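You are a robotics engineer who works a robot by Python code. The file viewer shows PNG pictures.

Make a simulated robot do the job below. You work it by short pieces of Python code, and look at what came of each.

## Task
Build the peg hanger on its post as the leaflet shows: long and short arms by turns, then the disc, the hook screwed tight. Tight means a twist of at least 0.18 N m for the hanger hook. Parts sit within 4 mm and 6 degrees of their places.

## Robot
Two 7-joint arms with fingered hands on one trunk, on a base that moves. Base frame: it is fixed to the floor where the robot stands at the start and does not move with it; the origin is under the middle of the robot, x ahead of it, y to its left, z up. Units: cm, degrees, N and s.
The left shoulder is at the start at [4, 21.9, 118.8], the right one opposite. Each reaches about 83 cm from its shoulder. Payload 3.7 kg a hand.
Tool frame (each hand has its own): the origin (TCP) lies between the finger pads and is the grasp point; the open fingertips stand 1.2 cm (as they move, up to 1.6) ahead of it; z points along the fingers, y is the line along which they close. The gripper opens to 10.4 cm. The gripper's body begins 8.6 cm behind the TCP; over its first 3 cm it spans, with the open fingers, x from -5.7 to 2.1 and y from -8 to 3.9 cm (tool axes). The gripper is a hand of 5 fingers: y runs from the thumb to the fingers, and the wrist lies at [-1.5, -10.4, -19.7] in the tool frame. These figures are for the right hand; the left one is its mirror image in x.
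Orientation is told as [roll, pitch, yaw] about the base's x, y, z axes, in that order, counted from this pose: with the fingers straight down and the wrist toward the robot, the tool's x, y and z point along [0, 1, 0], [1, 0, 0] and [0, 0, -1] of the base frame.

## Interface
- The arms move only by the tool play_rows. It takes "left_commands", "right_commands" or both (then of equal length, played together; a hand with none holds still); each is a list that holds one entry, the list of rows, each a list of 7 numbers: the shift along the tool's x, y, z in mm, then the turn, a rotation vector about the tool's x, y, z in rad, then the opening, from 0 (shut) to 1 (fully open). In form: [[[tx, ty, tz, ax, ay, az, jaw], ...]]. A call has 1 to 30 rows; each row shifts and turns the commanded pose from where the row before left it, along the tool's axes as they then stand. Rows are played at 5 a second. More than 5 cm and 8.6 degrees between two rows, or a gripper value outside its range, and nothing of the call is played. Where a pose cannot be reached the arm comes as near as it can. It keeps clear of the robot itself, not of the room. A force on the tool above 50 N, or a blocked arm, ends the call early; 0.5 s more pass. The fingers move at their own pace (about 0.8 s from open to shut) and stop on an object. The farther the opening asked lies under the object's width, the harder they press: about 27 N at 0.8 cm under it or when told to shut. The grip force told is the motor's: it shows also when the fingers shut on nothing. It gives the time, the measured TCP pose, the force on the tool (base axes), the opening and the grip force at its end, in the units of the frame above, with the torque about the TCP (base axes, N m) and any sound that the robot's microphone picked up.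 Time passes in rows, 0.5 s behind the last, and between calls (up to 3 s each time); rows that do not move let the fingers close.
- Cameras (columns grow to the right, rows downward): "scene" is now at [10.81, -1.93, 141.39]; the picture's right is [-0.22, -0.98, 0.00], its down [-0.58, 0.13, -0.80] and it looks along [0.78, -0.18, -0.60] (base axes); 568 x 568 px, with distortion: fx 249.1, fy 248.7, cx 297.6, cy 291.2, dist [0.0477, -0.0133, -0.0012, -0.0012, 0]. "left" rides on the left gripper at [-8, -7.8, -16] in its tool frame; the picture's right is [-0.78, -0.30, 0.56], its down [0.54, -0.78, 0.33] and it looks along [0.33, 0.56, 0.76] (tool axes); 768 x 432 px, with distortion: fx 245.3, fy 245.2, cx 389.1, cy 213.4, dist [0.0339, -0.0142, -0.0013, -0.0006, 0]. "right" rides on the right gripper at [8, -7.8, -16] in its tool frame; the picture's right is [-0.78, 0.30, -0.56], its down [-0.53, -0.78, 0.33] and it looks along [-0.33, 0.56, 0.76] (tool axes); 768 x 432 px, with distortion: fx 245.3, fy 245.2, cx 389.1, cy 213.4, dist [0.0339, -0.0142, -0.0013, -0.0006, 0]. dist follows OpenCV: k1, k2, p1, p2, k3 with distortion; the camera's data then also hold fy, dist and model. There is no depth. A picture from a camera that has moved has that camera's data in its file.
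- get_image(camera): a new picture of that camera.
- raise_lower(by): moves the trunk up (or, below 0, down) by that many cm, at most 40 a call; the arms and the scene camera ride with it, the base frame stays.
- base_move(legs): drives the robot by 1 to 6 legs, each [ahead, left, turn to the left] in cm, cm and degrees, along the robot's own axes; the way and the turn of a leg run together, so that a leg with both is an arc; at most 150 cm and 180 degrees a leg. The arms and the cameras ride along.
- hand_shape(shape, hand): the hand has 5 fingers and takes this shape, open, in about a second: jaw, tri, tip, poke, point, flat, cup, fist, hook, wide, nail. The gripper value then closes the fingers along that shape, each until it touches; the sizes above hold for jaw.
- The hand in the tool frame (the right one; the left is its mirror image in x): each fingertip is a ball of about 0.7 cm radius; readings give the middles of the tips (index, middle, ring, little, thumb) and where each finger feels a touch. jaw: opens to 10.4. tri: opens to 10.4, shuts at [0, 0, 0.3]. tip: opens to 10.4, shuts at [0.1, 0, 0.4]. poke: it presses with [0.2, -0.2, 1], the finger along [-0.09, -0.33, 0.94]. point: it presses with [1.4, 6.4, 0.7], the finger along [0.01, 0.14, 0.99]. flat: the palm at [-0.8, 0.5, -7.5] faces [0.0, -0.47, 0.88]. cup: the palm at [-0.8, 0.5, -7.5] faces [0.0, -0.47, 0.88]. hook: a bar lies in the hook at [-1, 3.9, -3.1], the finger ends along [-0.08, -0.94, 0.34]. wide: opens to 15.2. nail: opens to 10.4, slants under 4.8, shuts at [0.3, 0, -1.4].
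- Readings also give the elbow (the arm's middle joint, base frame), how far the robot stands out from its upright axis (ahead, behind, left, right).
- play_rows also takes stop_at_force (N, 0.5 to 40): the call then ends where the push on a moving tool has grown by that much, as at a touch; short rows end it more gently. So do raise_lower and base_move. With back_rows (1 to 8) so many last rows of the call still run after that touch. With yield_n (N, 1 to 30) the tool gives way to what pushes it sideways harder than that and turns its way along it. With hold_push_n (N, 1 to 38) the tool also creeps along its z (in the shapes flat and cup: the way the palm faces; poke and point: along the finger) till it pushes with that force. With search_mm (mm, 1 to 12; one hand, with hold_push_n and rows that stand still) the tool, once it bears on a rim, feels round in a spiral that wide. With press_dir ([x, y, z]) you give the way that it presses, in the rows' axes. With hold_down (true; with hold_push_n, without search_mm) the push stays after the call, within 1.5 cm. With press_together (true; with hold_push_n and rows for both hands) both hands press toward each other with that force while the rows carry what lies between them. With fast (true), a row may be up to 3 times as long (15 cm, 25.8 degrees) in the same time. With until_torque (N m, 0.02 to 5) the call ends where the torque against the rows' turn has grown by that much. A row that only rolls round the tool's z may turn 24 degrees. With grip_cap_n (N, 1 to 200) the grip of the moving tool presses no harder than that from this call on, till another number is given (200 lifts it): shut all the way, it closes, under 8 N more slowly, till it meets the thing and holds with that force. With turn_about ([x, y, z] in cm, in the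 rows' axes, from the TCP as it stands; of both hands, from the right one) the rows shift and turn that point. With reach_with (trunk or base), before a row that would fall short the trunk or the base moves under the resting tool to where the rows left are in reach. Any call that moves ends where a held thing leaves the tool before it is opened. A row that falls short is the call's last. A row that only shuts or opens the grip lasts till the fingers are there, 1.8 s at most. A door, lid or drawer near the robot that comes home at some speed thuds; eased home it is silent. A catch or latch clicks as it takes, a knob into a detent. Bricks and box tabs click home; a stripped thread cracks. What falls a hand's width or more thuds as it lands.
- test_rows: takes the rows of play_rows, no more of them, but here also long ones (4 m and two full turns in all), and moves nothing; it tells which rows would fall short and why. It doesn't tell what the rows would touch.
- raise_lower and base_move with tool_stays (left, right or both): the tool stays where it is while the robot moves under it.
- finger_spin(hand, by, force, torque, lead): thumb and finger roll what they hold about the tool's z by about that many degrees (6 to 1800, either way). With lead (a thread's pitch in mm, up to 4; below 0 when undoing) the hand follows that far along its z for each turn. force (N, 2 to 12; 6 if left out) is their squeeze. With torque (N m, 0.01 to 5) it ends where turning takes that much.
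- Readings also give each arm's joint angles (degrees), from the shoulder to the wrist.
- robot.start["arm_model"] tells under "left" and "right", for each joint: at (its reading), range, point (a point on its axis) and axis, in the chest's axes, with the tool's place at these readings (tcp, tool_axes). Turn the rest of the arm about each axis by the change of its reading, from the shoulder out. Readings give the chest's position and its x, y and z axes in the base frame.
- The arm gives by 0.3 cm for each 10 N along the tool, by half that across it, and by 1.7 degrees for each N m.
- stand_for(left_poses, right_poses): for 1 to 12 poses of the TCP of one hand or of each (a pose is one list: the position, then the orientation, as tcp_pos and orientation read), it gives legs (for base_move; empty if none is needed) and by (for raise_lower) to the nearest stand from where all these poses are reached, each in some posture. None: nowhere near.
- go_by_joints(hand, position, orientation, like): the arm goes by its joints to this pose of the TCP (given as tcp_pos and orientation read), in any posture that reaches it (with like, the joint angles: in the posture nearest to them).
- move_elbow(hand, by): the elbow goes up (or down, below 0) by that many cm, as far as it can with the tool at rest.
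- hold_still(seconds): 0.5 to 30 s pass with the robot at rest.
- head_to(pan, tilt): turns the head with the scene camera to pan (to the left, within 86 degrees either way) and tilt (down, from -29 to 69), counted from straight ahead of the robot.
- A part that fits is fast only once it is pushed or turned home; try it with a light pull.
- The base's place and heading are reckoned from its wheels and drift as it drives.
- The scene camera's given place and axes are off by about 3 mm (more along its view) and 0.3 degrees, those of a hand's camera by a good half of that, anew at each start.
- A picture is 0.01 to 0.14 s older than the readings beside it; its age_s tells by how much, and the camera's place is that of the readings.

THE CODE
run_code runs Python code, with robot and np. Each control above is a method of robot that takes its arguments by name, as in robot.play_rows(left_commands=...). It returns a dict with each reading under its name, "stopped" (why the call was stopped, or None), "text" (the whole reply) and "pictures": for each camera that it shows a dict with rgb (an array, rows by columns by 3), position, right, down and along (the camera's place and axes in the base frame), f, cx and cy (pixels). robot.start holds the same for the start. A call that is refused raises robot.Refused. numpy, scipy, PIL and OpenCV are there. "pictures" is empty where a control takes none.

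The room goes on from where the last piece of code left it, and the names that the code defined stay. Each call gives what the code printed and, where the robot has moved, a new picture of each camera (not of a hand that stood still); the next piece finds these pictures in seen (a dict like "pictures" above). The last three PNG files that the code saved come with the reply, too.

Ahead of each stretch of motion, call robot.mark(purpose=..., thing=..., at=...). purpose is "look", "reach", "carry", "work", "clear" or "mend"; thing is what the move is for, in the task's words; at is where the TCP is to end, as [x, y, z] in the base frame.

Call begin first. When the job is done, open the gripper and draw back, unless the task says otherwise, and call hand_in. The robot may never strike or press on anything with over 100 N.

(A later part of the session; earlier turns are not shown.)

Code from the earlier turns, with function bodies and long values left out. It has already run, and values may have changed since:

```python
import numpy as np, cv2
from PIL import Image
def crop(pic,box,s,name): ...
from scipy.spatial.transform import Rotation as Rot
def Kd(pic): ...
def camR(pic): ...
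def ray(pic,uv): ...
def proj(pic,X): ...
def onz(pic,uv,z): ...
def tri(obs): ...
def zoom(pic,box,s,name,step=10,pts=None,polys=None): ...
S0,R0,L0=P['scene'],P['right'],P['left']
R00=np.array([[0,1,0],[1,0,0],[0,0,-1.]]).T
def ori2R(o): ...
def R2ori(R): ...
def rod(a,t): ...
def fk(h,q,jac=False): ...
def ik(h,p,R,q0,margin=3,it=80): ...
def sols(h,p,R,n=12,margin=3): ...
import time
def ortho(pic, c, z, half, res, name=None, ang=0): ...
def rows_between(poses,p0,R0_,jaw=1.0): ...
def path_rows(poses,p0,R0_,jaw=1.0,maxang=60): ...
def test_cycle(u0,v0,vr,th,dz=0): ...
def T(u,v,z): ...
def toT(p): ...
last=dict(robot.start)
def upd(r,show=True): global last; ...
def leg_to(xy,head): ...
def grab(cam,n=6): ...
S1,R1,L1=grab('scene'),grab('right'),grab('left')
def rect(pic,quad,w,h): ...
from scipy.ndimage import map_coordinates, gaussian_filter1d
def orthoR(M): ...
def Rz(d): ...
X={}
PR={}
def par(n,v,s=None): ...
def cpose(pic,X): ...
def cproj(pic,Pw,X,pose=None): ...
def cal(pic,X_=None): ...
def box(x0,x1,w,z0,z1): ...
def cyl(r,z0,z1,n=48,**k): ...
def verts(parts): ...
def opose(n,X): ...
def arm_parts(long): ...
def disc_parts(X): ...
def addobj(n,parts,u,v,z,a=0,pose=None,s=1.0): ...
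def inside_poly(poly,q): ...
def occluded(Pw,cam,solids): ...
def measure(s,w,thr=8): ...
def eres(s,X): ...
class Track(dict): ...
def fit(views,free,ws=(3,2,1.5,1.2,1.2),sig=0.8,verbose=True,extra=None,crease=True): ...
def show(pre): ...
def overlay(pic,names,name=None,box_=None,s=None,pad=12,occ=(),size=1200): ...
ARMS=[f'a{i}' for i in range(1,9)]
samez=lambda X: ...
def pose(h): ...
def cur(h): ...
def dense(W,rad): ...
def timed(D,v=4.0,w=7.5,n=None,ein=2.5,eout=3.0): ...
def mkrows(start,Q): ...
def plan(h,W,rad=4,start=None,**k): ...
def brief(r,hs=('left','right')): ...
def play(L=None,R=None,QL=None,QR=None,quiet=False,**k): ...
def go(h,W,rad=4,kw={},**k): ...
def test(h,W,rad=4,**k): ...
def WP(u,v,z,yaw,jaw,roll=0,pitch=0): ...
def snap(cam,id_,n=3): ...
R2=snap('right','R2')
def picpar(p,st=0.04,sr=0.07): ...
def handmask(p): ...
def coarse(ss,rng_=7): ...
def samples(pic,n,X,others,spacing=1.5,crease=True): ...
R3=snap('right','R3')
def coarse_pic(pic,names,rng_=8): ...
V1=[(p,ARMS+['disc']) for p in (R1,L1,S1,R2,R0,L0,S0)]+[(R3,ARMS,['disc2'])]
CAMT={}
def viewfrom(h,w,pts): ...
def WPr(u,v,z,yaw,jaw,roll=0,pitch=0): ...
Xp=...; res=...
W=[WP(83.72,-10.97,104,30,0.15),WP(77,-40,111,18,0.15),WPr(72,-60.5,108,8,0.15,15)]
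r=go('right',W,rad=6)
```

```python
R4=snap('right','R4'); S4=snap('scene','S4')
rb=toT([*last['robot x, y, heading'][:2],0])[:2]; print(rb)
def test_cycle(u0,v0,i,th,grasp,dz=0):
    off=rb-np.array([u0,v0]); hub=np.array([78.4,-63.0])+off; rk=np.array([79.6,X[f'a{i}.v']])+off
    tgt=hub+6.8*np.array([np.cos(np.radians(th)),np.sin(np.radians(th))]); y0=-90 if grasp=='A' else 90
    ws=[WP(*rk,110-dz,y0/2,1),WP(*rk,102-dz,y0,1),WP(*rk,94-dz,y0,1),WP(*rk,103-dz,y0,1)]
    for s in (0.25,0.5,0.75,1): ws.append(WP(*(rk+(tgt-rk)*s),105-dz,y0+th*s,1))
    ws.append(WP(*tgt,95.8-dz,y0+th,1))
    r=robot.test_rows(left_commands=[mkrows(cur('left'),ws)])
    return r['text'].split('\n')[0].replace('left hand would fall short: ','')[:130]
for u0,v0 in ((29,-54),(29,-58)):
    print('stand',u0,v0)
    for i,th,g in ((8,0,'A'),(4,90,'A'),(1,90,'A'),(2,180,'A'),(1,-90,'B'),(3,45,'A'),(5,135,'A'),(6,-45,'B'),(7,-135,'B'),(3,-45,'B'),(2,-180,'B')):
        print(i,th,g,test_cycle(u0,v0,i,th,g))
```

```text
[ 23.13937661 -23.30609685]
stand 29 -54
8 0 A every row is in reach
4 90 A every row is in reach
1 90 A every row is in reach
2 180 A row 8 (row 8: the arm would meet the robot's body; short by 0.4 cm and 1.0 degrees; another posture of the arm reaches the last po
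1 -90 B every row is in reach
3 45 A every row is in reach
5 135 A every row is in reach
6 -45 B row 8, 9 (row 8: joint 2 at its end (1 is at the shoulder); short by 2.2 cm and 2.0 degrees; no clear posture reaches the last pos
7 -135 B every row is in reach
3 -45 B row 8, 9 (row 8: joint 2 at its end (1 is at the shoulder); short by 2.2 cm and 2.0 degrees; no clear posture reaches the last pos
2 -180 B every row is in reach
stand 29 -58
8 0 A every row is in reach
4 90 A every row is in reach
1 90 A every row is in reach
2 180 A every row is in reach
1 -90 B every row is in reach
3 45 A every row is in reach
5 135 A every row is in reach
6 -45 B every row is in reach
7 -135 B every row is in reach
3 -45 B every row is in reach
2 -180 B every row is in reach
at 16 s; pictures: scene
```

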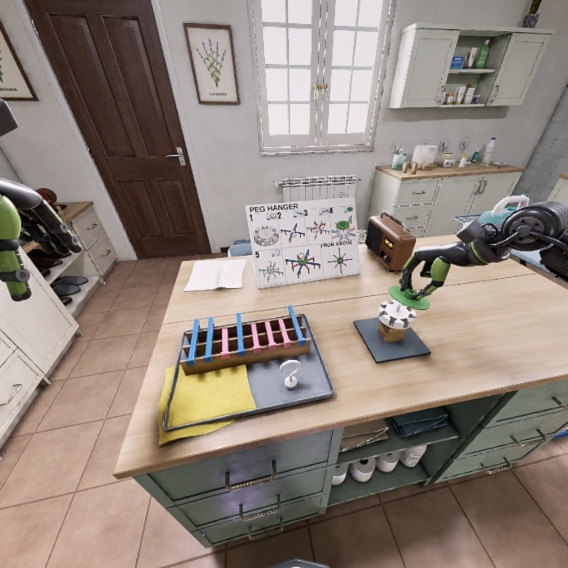

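```python
leg=leg_to(T(29,-59,0),17.4); print(leg)
robot.mark(purpose='reach',thing='long arm',at=T(79.6,-36,93.9).round(1).tolist())
r=upd(robot.base_move(legs=[leg]),False); brief(r); print(toT([*last['robot x, y, heading'][:2],0]),last['robot x, y, heading'])
STAND=2
```

```text
[5.891770712903151, -35.68877973254813, 0.09999999999999787]
t 18.8 stopped: stopped in leg 1: the held thing left the tool; the commanded pose is now the measured one
left T [ 73.8  -21.82 123.53] ori [-0.2, 0.1, 17.4] F [0.0, 1.0, 0.1] M [-0.02, -0.01, 0.01] w 10.34 g 0.0 q [104.0, 48.7, -58.9, 104.1, 78.3, -106.2, 49.5]
right T [ 75.63 -82.48 108.16] ori [14.5, -2.2, 25.0] F [0.0, 0.9, -1.0] M [-0.04, -0.01, 0.02] w 1.06 g 15.6 q [83.9, 81.1, -69.4, 100.4, -84.0, 63.1, -164.0]
  > heard: thud
  > stopped in leg 1: the held thing left the tool; the commanded pose is now the measured one
[ 27.12368569 -45.67097738   0.        ] [39.54, -35.47, 17.7]
at 19 s; pictures: scene, right, left
```

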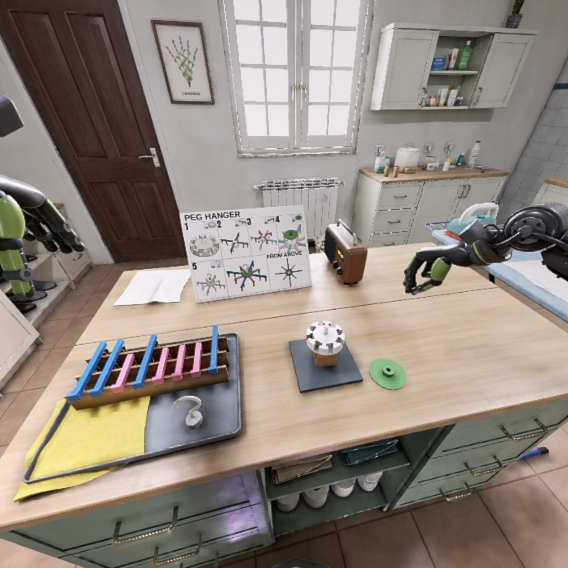

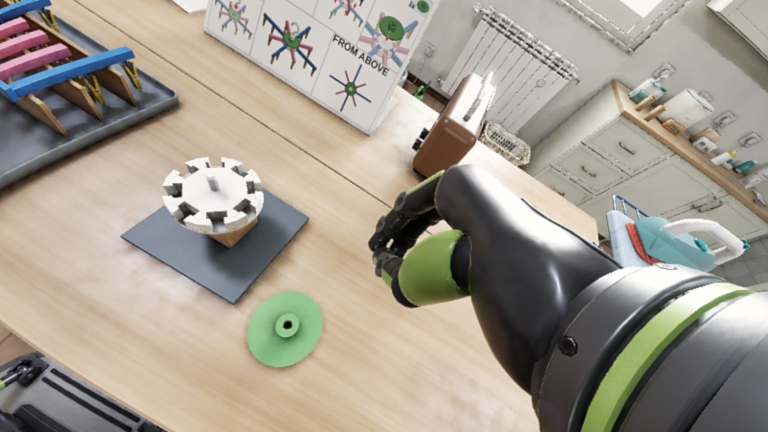

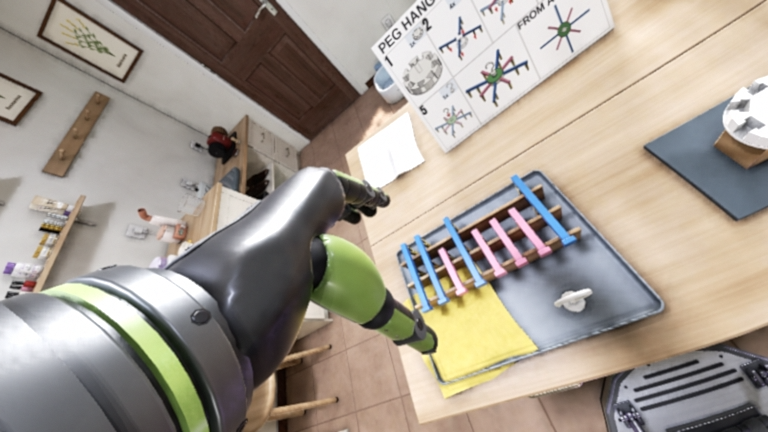

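```python
STAND='1b'
S5,R5,L5=snap('scene','S5'),snap('right','R5'),snap('left','L5')
for p in (S5,R5,L5): picpar(p,0.08,0.12)
Xp,res=tri([(cal(S5),(388.5,370)),(cal(R5),(287,324.5))]); print('disc boss',toT(Xp),res)
Xp,res=tri([(cal(S5),(301,391)),(cal(R5),(122,237)),(cal(L5),(737,219))]); print('plate',toT(Xp),res)
zoom(R5,(140,140,290,260),8,'a.png')
zoom(S5,(280,310,420,400),8,'b.png')
zoom(R5,(230,280,340,380),8,'c.png')
```

```text
disc boss [ 71.01963553 -78.38462266  87.6       ] [array([-0.1, -0. ]), array([0. , 0.1])]
plate [ 70.51252558 -55.39078567  86.85      ] [array([-0.3,  0.4]), array([ 0.3, -0.2]), array([ 0.8, -0.5])]
at 19 s; pictures: a.png, b.png, c.png
```

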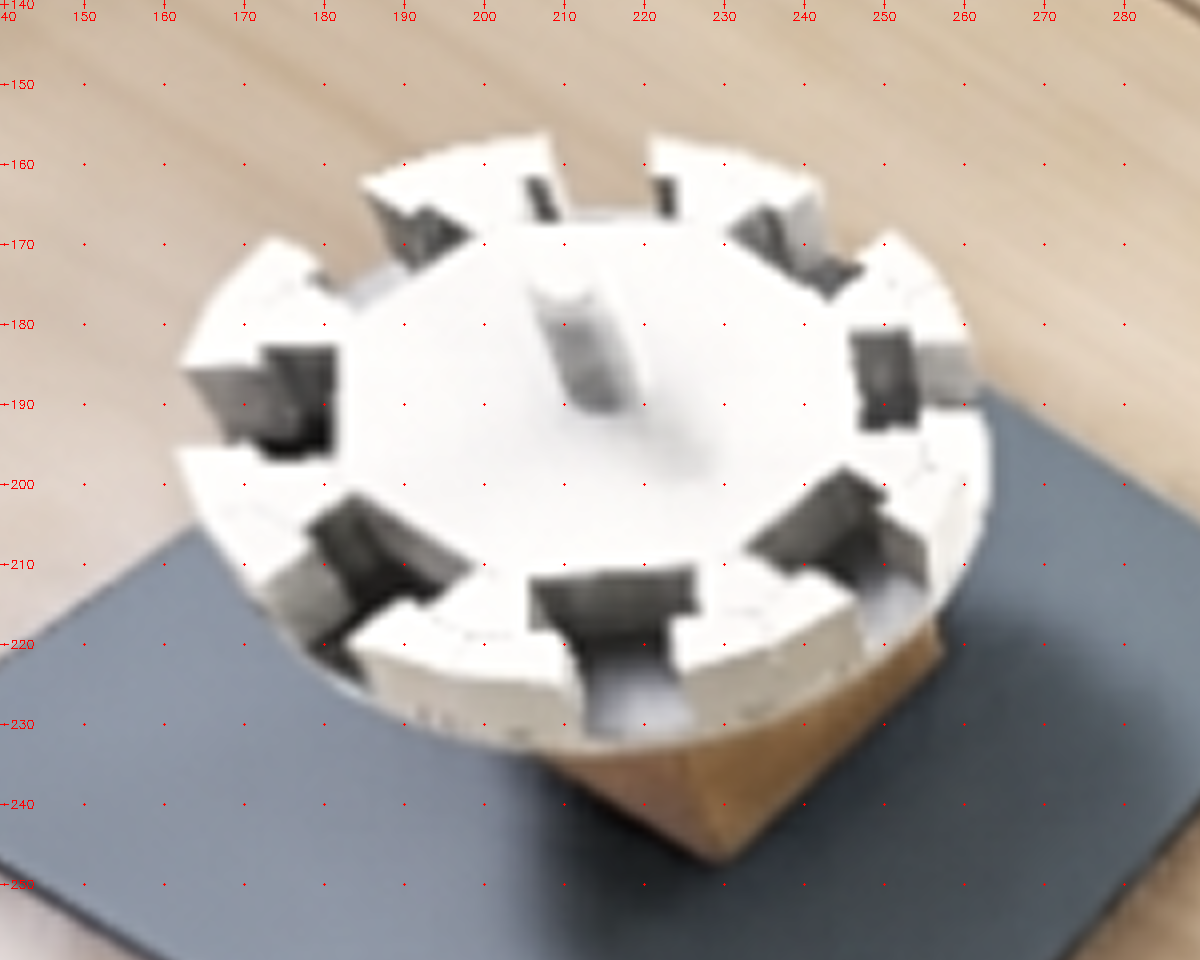

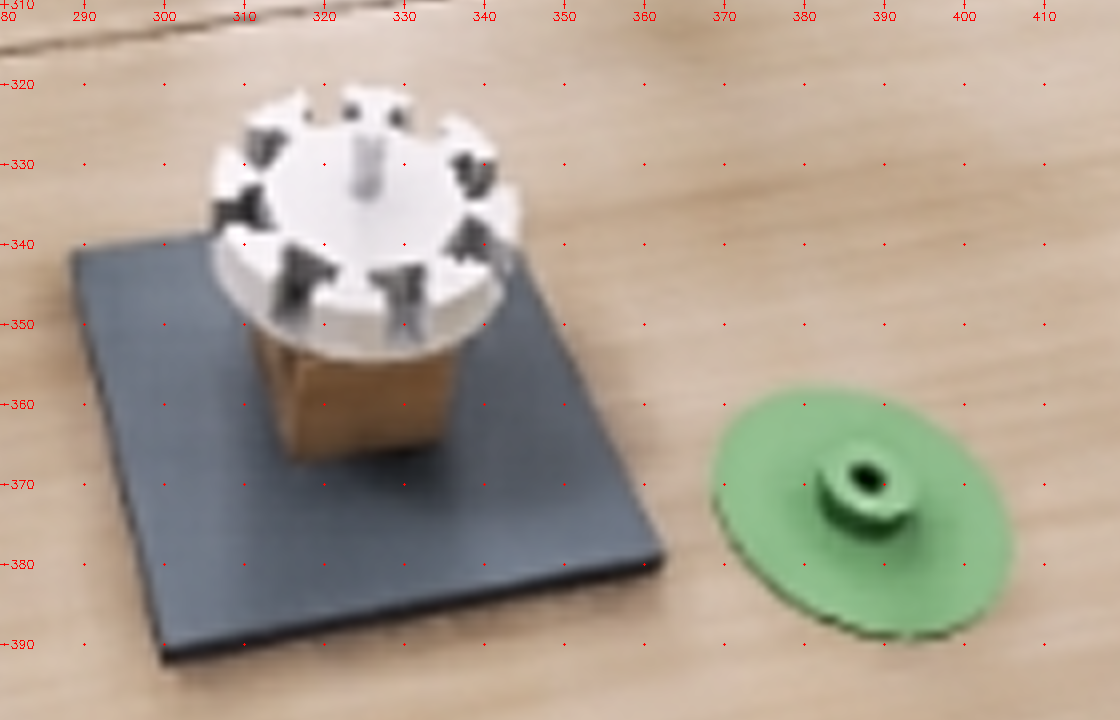

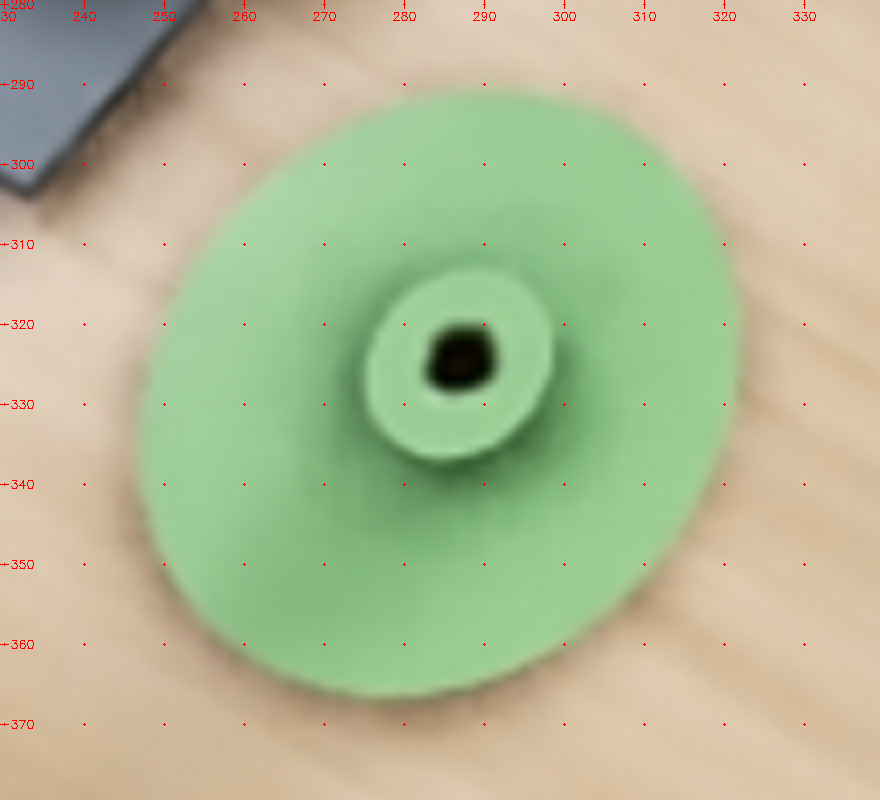

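```python
def hub_parts(X):
    pts=[];Rh,r1,r2,pw,nw=X['uR'],X['ur1'],X['ur2'],X['upw']/2,X['unw']/2
    a0=np.arcsin(nw/Rh)
    for k in range(8):
        a=k*np.pi/4; Q=np.array([[np.cos(a),-np.sin(a)],[np.sin(a),np.cos(a)]])
        loc=[[Rh*np.cos(a0),-nw],[r2,-nw],[r2,-pw],[r1,-pw],[r1,pw],[r2,pw],[r2,nw],[Rh*np.cos(a0),nw]]
        for b in np.linspace(a0,np.pi/4-a0,5)[1:-1]: loc.append([Rh*np.cos(b),Rh*np.sin(b)])
        pts+=list(np.array(loc)@Q.T)
    return [dict(poly=np.array(pts),z0=-X['uH'],z1=0,round=True,nobottom=True),cyl(X['uRb'],-X['uH']-X['uB'],-X['uH']),cyl(X['usr'],0,X['usH'],n=16),dict(poly=np.array([[-2.6,-2.6],[2.6,-2.6],[2.6,2.6],[-2.6,2.6]]),z0=-9.5,z1=-X['uH']-X['uB'],noedge=True)]
for k,v in dict(uR=4.6,ur1=2.9,ur2=3.75,upw=1.9,unw=1.35,uH=1.8,uB=0.35,uRb=4.6,usr=0.4,usH=2.6).items(): par(k,v,0.3)
Xp,res=tri([(cal(S5),(325.3,333.5)),(cal(R5),(214.5,187.5))]); print('hub',toT(Xp),res)
h=toT(Xp); addobj('hub',hub_parts,h[0],h[1],h[2],0)
Image.fromarray(np.hstack([ortho(cal(p),Xp,Xp[2],6,0.02,ang=17.4) for p in (R5,S5)])).save('a.png')
overlay(R5,['hub'],'b.png');
```

```text
hub [ 78.13545737 -63.30238544  96.83      ] [array([0.1, 0.1]), array([ 0. , -0.2])]
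at 19 s; pictures: a.png, b.png
```

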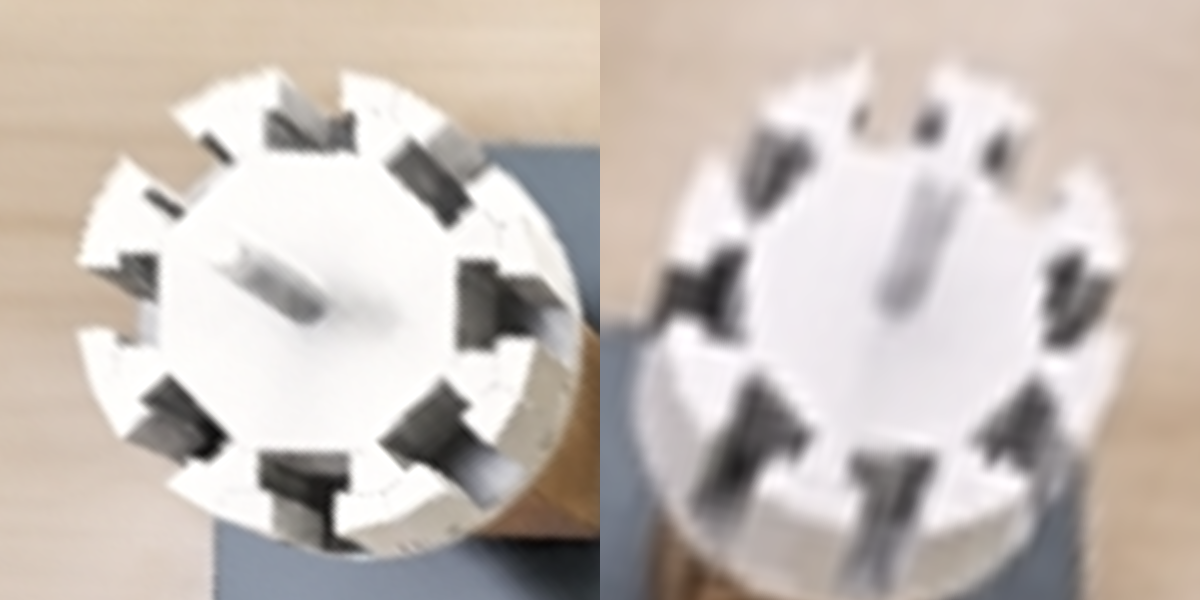

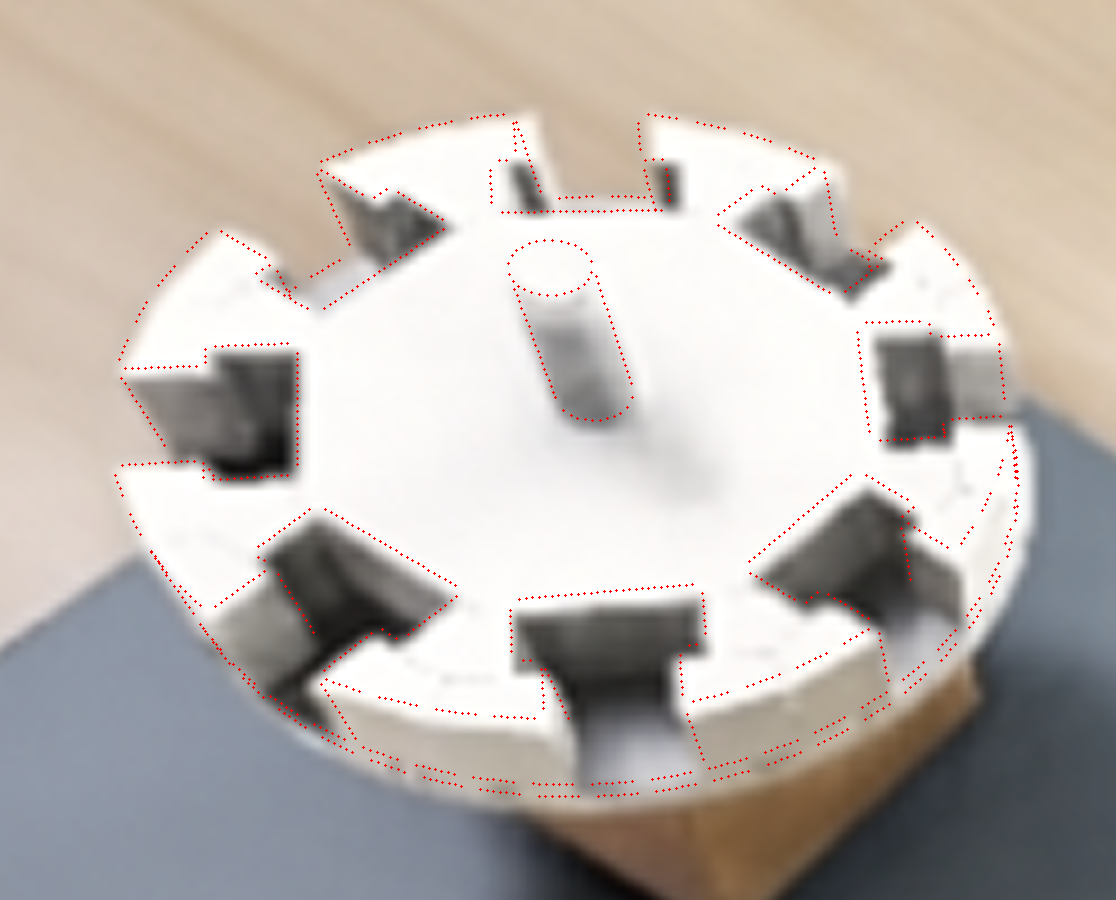

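```python
_measure=measure
def measure(s,w,thr=8):
    o=_measure(s,w,thr); f=o['pic']['rgb'].astype(np.float32).mean(2)
    if len(o['I'])==0: o['sg']=np.zeros(0); return o
    a=o['m']+1.2*o['nr']; b=o['m']-1.2*o['nr']
    la=map_coordinates(f,[a[:,1],a[:,0]],order=1,mode='nearest'); lb=map_coordinates(f,[b[:,1],b[:,0]],order=1,mode='nearest')
    o['sg']=np.clip((lb-la)/(lb+la+1)*2.5,-1,1); return o
_eres=eres
def eres(s,X): return _eres(s,X)+X['eb.'+s['pic']['cam']+('h' if s['n'].startswith(('hub','hook')) else 'a')]*s['sg']
for c in('scene','left','right'): par('eb.'+c+'h',0.3,0.2); par('eb.'+c+'a',0.15,0.2)
for k,s in (('x',2),('y',2),('z',0.05),('h',1)): par('st1b.'+k,0,s)
X['hub.u']-=0.05;X['hub.v']-=0.13;X['hub.a']=-1
addobj('discT',disc_parts,71.0,-78.4,86.2); par('discT.p',0,0.1);par('discT.r',0,0.1); PR['discT.a']=(0,0.01)
for p in (R5,S5,L5): print(coarse_pic(p,ARMS))
fit([(R5,['hub']),(S5,['hub'])],lambda k:k.startswith(('hub.','u')),ws=(2,1.5,1.2))
fit([(R5,['discT']),(S5,['discT'])],lambda k:k.startswith('discT'),ws=(3,2,1.5))
show(['hub','u','discT'])
overlay(R5,['hub'],'a.png');overlay(S5,['hub','discT'],'b.png');overlay(L5,ARMS+['hub'],'c.png');
```

```text
[6.  3.5]
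[1.5 0. ]
[ 1.5 -2. ]
right R5 460 mad 0.15 | scene S5 229 mad 0.34 | 
right R5 218 mad 0.14 | scene S5 162 mad 0.35 | 
hub.u=78.17(0.01) hub.v=-63.35(0.01) hub.z=96.65(0.03) hub.a=-1.12(0.13)
uR=4.67(0.01) ur1=2.98(0.01) ur2=3.85(0.02) upw=1.90(0.03) unw=1.28(0.02) uH=1.98(0.04) uB=0.11(0.06) uRb=4.73(0.02) usr=0.48(0.02) usH=2.86(0.07)
discT.u=71.03(0.01) discT.v=-78.39(0.01) discT.z=86.22(0.04) discT.a=-0.00(0.01) discT.p=-0.01(0.10) discT.r=-0.00(0.10)
at 19 s; pictures: a.png, b.png, c.png
```

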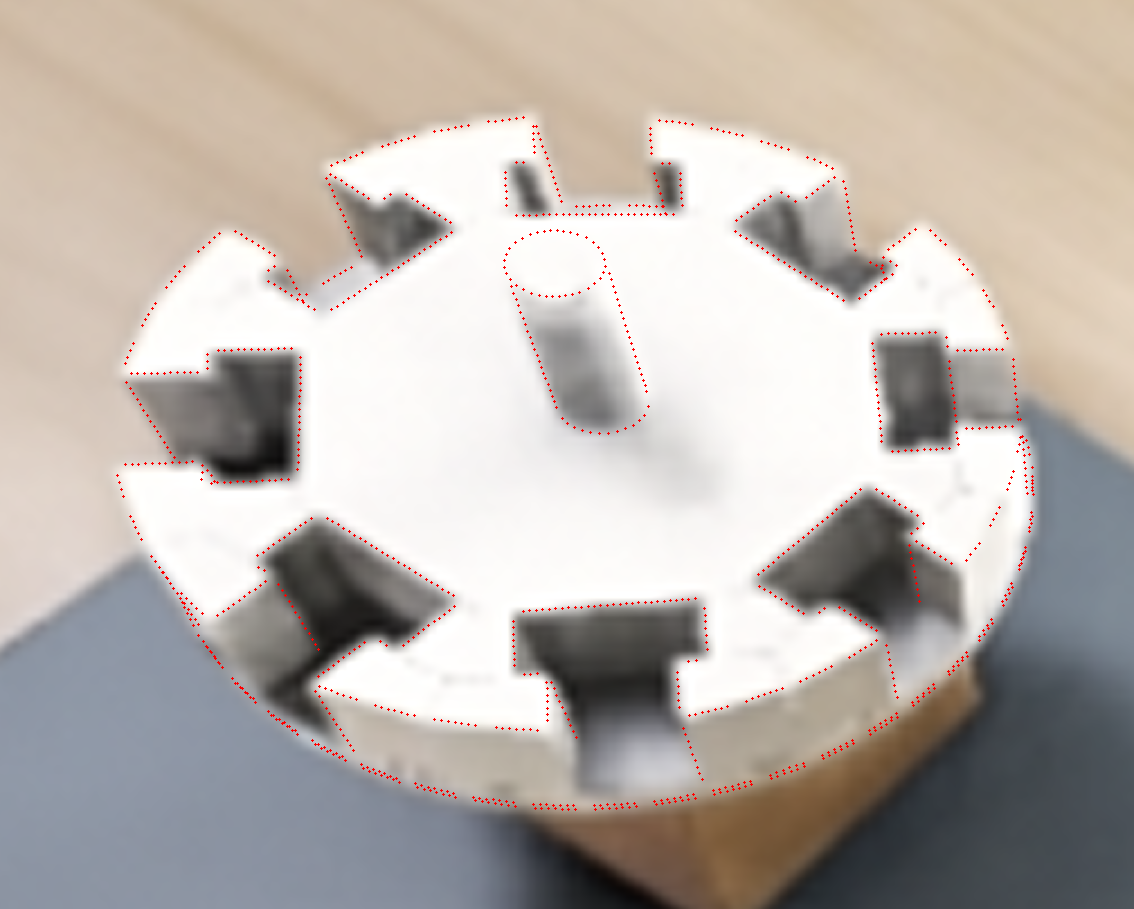

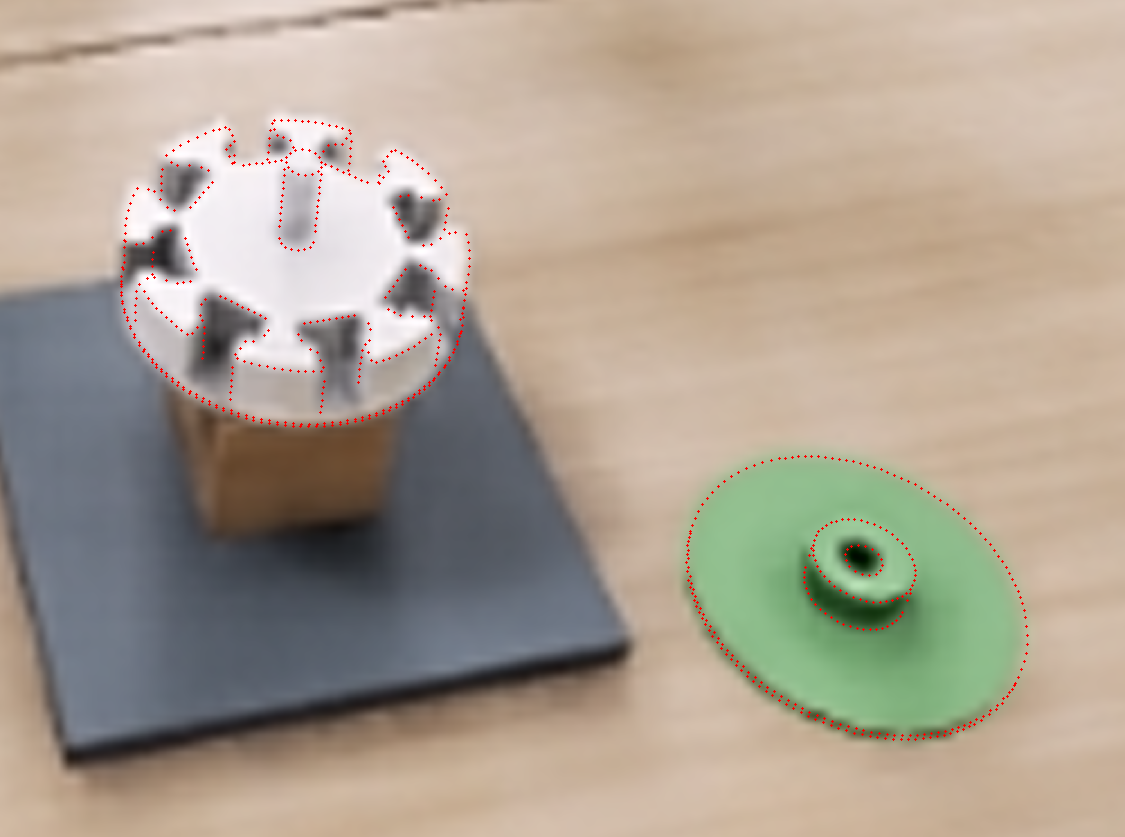

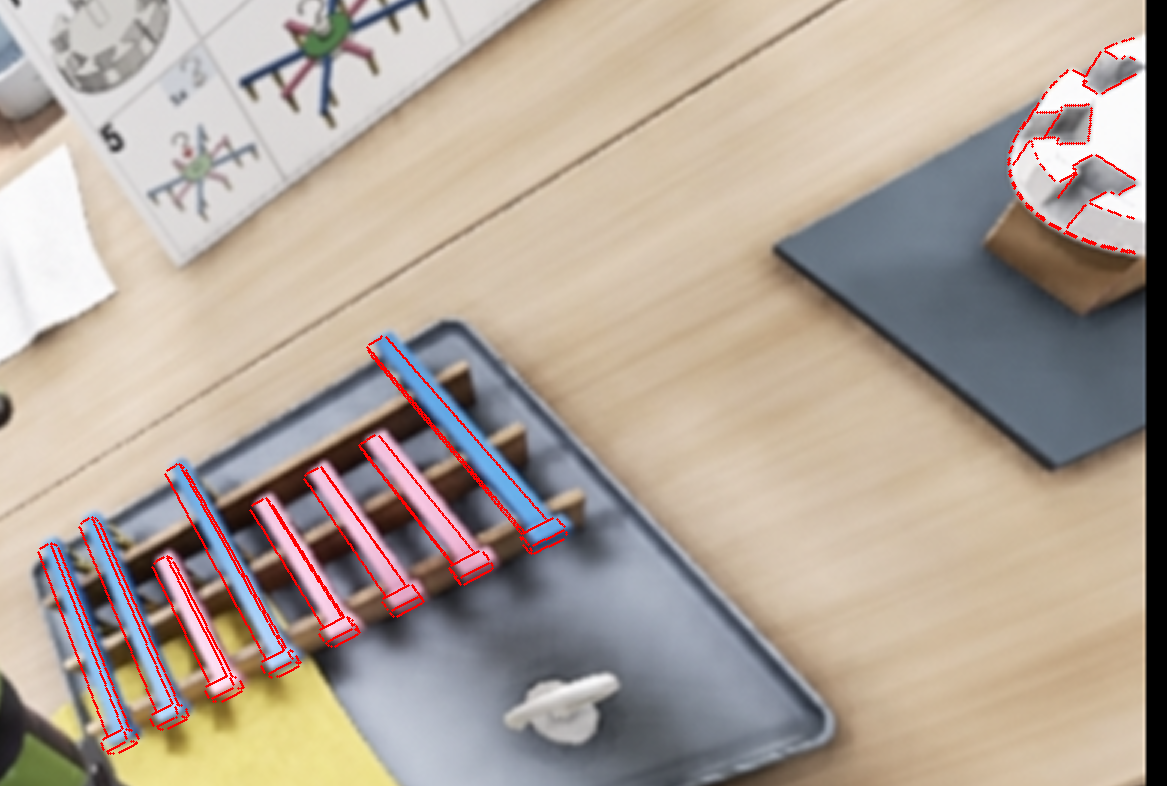

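```python
leg=leg_to(T(29,-59,0),17.4); print(leg)
robot.mark(purpose='reach',thing='long arm',at=T(79.2,-36,93.6).round(1).tolist())
r=upd(robot.base_move(legs=[leg]),False); brief(r); print(toT([*last['robot x, y, heading'][:2],0]),last['robot x, y, heading'])
STAND=2
r=upd(robot.hand_shape(shape='tri',hand='left'),False); print(r['left_fingertips'],r['left_grip_width'])
S6,R6,L6=snap('scene','S6'),snap('right','R6'),snap('left','L6')
for p in (S6,R6,L6): picpar(p,0.08,0.12); print(coarse_pic(p,['hub']),coarse_pic(p,ARMS) if p is not R6 else '')
```

```text
[1.8414147254795066, -13.333904349195933, -0.3000000000000007]
t 20.7 stopped: None
left T [ 75.89 -36.44 123.66] ori [0.2, 0.1, 16.8] F [-0.3, 0.3, 0.6] M [0.0, 0.01, 0.02] w 10.34 g 0.0 q [104.1, 48.7, -59.0, 104.2, 78.4, -106.2, 49.4]
right T [ 77.27 -96.94 107.67] ori [15.1, -1.9, 24.1] F [0.3, -0.2, -0.5] M [0.0, 0.03, 0.01] w 1.51 g 0.1 q [83.8, 81.1, -69.4, 100.3, -84.0, 63.3, -163.4]
[ 28.99002378 -58.64266895   0.        ] [45.2, -47.29, 17.0]
[[-0.8, 5.77, 0.29], [0.95, 5.92, 0.35], [2.53, -0.74, -5.03], [3.72, -0.89, -5.58], [-0.02, -5.9, 0.19]] 10.21
[-0.5  0. ] [2.  0.5]
[1.5 0.5] 
[ 0.  -0.5] [ 2. -2.]
at 22 s; pictures: scene, right, left
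```

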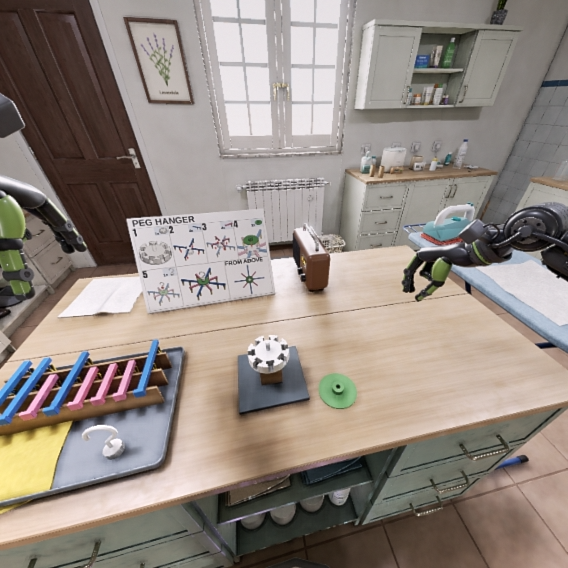

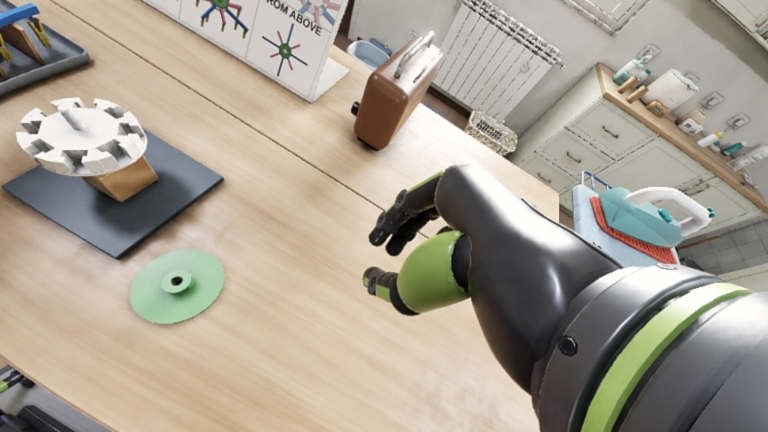

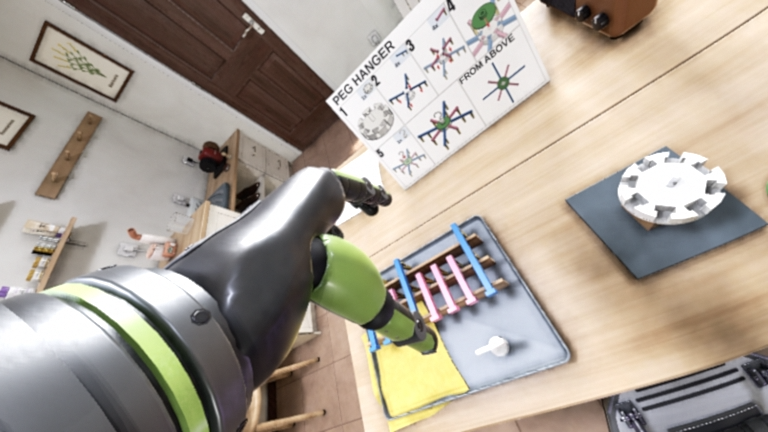

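```python
import copy
for k,s in (('x',2),('y',2),('z',0.05),('h',1)): par('st1.'+k,0,s)
for i in (1,2):
    addobj(f'o{i}',arm_parts(1),X[f'a{i}.u'],X[f'a{i}.v'],X[f'a{i}.z'],X[f'a{i}.a'])
OLD=['o1','o2']+ARMS[2:]
d=T(0.15,-0.42,0)
for n in ARMS+['o1','o2','disc','disc2']: X[n+'.u']+=0.15; X[n+'.v']-=0.42
for s in ('st0','st1'): X[s+'.x']+=d[0]; X[s+'.y']+=d[1]
m=np.zeros((432,768),np.uint8); cv2.fillPoly(m,[np.array([(310,230),(350,235),(395,290),(442,325),(442,358),(400,352),(305,305)],np.int32)],1); L6['mask']=m>0
R4['stand']=1;S4['stand']=1; picpar(R4,0.08,0.12); picpar(S4,0.08,0.12)
samez=lambda X:np.array([(X[f'{n}.z']-X['a8.z'])/0.01 for n in ARMS[:-1]+['o1','o2']]+[(X['disc.z']-X['a8.z'])/0.02])
VG=[(p,OLD+['disc']) for p in (R1,R2,L1,L0)]+[(p,OLD+['disc','hub']) for p in (S1,R0,S0)]+[(R3,OLD,['disc2']),(R4,ARMS),(S4,ARMS)]+[(p,ARMS+['hub','discT']) for p in (S5,R5,L5,S6,R6,L6)]
for p,nm,*_ in VG: print(p['id'],coarse_pic(p,[n for n in nm if n[0] in 'ao'],4) if p is not R6 else '',end=' ')
t=time.time()
fit(VG,lambda k:not k.startswith('disc2'),extra=[samez],ws=(2.5,2,1.5,1.2,1.2)); print(time.time()-t)
show(['scene','left','right','st','eb','h','b','L6','R6','S6','LL','LS','u','d']+ARMS+['o'])
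overlay(L6,['hub'],'a.png');overlay(R6,['hub'],'b.png');overlay(L6,ARMS,'c.png');
```

```text
R1 [0. 0.] R2 [0. 0.] L1 [0. 0.] L0 [0. 0.] S1 [ 0.  -0.5] R0 [0. 0.] S0 [0. 0.] R3 [-2.  3.] R4 [4.  2.5] S4 [0. 0.] S5 [-0.5  0.5] R5 [1. 3.] L5 [-0.5 -0.5] S6 [-1.   1.5] R6  L6 [0.5 0. ] right R1 1506 mad 0.17 | right R2 1146 mad 0.19 | left L1 1372 mad 0.16 | left L0 832 mad 0.15 | scene S1 869 mad 0.17 | right R0 905 mad 0.20 | scene S0 708 mad 0.18 | right R3 832 mad 0.21 | right R4 1020 mad 0.54 | scene S4 592 mad 0.20 | scene S5 1194 mad 0.13 | right R5 1263 mad 0.27 | left L5 1350 mad 0.18 | scene S6 1317 mad 0.12 | right R6 2134 mad 0.32 | left L6 1012 mad 0.14 | 
49.16115736961365
scene.tx=0.30(0.12) scene.rx=0.34(0.10) scene.ty=0.18(0.14) scene.ry=0.18(0.10) scene.tz=0.27(0.14) scene.rz=0.26(0.08)
left.tx=-0.09(0.11) left.rx=0.21(0.09) left.ty=0.03(0.11) left.ry=-0.16(0.09) left.tz=-0.09(0.14) left.rz=-0.27(0.09)
right.tx=-0.02(0.11) right.rx=0.15(0.07) right.ty=-0.01(0.10) right.ry=0.41(0.06) right.tz=-0.05(0.14) right.rz=-0.14(0.08)
st0.x=0.38(0.15) st0.y=-0.49(0.15) st0.z=-0.03(0.04) st0.h=-0.39(0.12) st1b.x=0.06(0.10) st1b.y=-0.03(0.08) st1b.z=0.00(0.04) st1b.h=0.07(0.09) st1.x=0.20(0.11) st1.y=-0.55(0.11) st1.z=-0.04(0.04) st1.h=-0.25(0.09)
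eb.sceneh=0.23(0.05) eb.scenea=0.16(0.02) eb.lefth=0.40(0.08) eb.lefta=0.28(0.03) eb.righth=0.26(0.06) eb.righta=0.16(0.02)
hT=0.74(0.01) hW=1.75(0.01) hD=1.14(0.02) hU=0.62(0.01) hub.u=78.20(0.13) hub.v=-63.39(0.11) hub.z=96.82(0.13) hub.a=-1.03(0.12)
bW=1.15(0.01) bH=1.09(0.01)
L6.tx=-0.01(0.07) L6.rx=0.05(0.08) L6.ty=-0.05(0.07) L6.ry=0.00(0.09) L6.tz=0.09(0.05) L6.rz=0.02(0.08)
R6.tx=-0.00(0.07) R6.rx=-0.06(0.06) R6.ty=0.14(0.06) R6.ry=0.04(0.08) R6.tz=0.05(0.05) R6.rz=0.01(0.08)
S6.tx=-0.03(0.07) S6.rx=-0.01(0.07) S6.ty=-0.06(0.07) S6.ry=-0.10(0.08) S6.tz=0.02(0.06) S6.rz=-0.10(0.08)
LL=14.72(0.04)
LS=9.10(0.02)
uR=4.66(0.01) ur1=2.98(0.01) ur2=3.84(0.01) upw=1.88(0.02) unw=1.28(0.01) uH=2.11(0.02) uB=0.00(0.02) uRb=4.69(0.01) usr=0.48(0.01) usH=2.78(0.03)
dR=4.57(0.01) dT=0.16(0.02) dB=1.38(0.01) dH=1.45(0.03) dh=0.54(0.01) disc.u=83.83(0.15) disc.v=-11.54(0.14) disc.z=93.84(0.13) disc.a=0.00(0.01) disc.p=0.55(0.24) disc.r=-0.16(0.25) disc2.u=84.26(0.03) disc2.v=-11.25(0.02) disc2.z=93.83(0.09) disc2.a=-0.00(0.01) disc2.p=0.07(0.92) disc2.r=-0.97(1.02) discT.u=71.08(0.13) discT.v=-78.39(0.11) discT.z=86.40(0.14) discT.a=-0.00(0.01) discT.p=0.01(0.10) discT.r=0.00(0.10)
a1.u=76.15(0.15) a1.v=-9.95(0.14) a1.z=93.78(0.13) a1.a=-0.26(0.17)
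a2.u=76.18(0.15) a2.v=-13.68(0.13) a2.z=93.78(0.13) a2.a=-0.45(0.17)
a3.u=76.25(0.14) a3.v=-17.62(0.13) a3.z=93.79(0.13) a3.a=0.86(0.14)
a4.u=76.13(0.14) a4.v=-21.35(0.13) a4.z=93.78(0.13) a4.a=0.52(0.12)
a5.u=76.30(0.14) a5.v=-25.18(0.12) a5.z=93.79(0.13) a5.a=1.05(0.15)
a6.u=76.30(0.14) a6.v=-28.96(0.12) a6.z=93.79(0.13) a6.a=1.03(0.15)
a7.u=76.30(0.13) a7.v=-32.77(0.12) a7.z=93.78(0.13) a7.a=1.44(0.16)
a8.u=76.17(0.13) a8.v=-36.44(0.11) a8.z=93.78(0.13) a8.a=0.52(0.12)
o1.u=76.18(0.15) o1.v=-9.95(0.14) o1.z=93.78(0.13) o1.a=-0.00(0.15) o2.u=76.17(0.15) o2.v=-13.70(0.13) o2.z=93.78(0.13) o2.a=-0.25(0.14)
at 22 s; pictures: a.png, b.png, c.png
```

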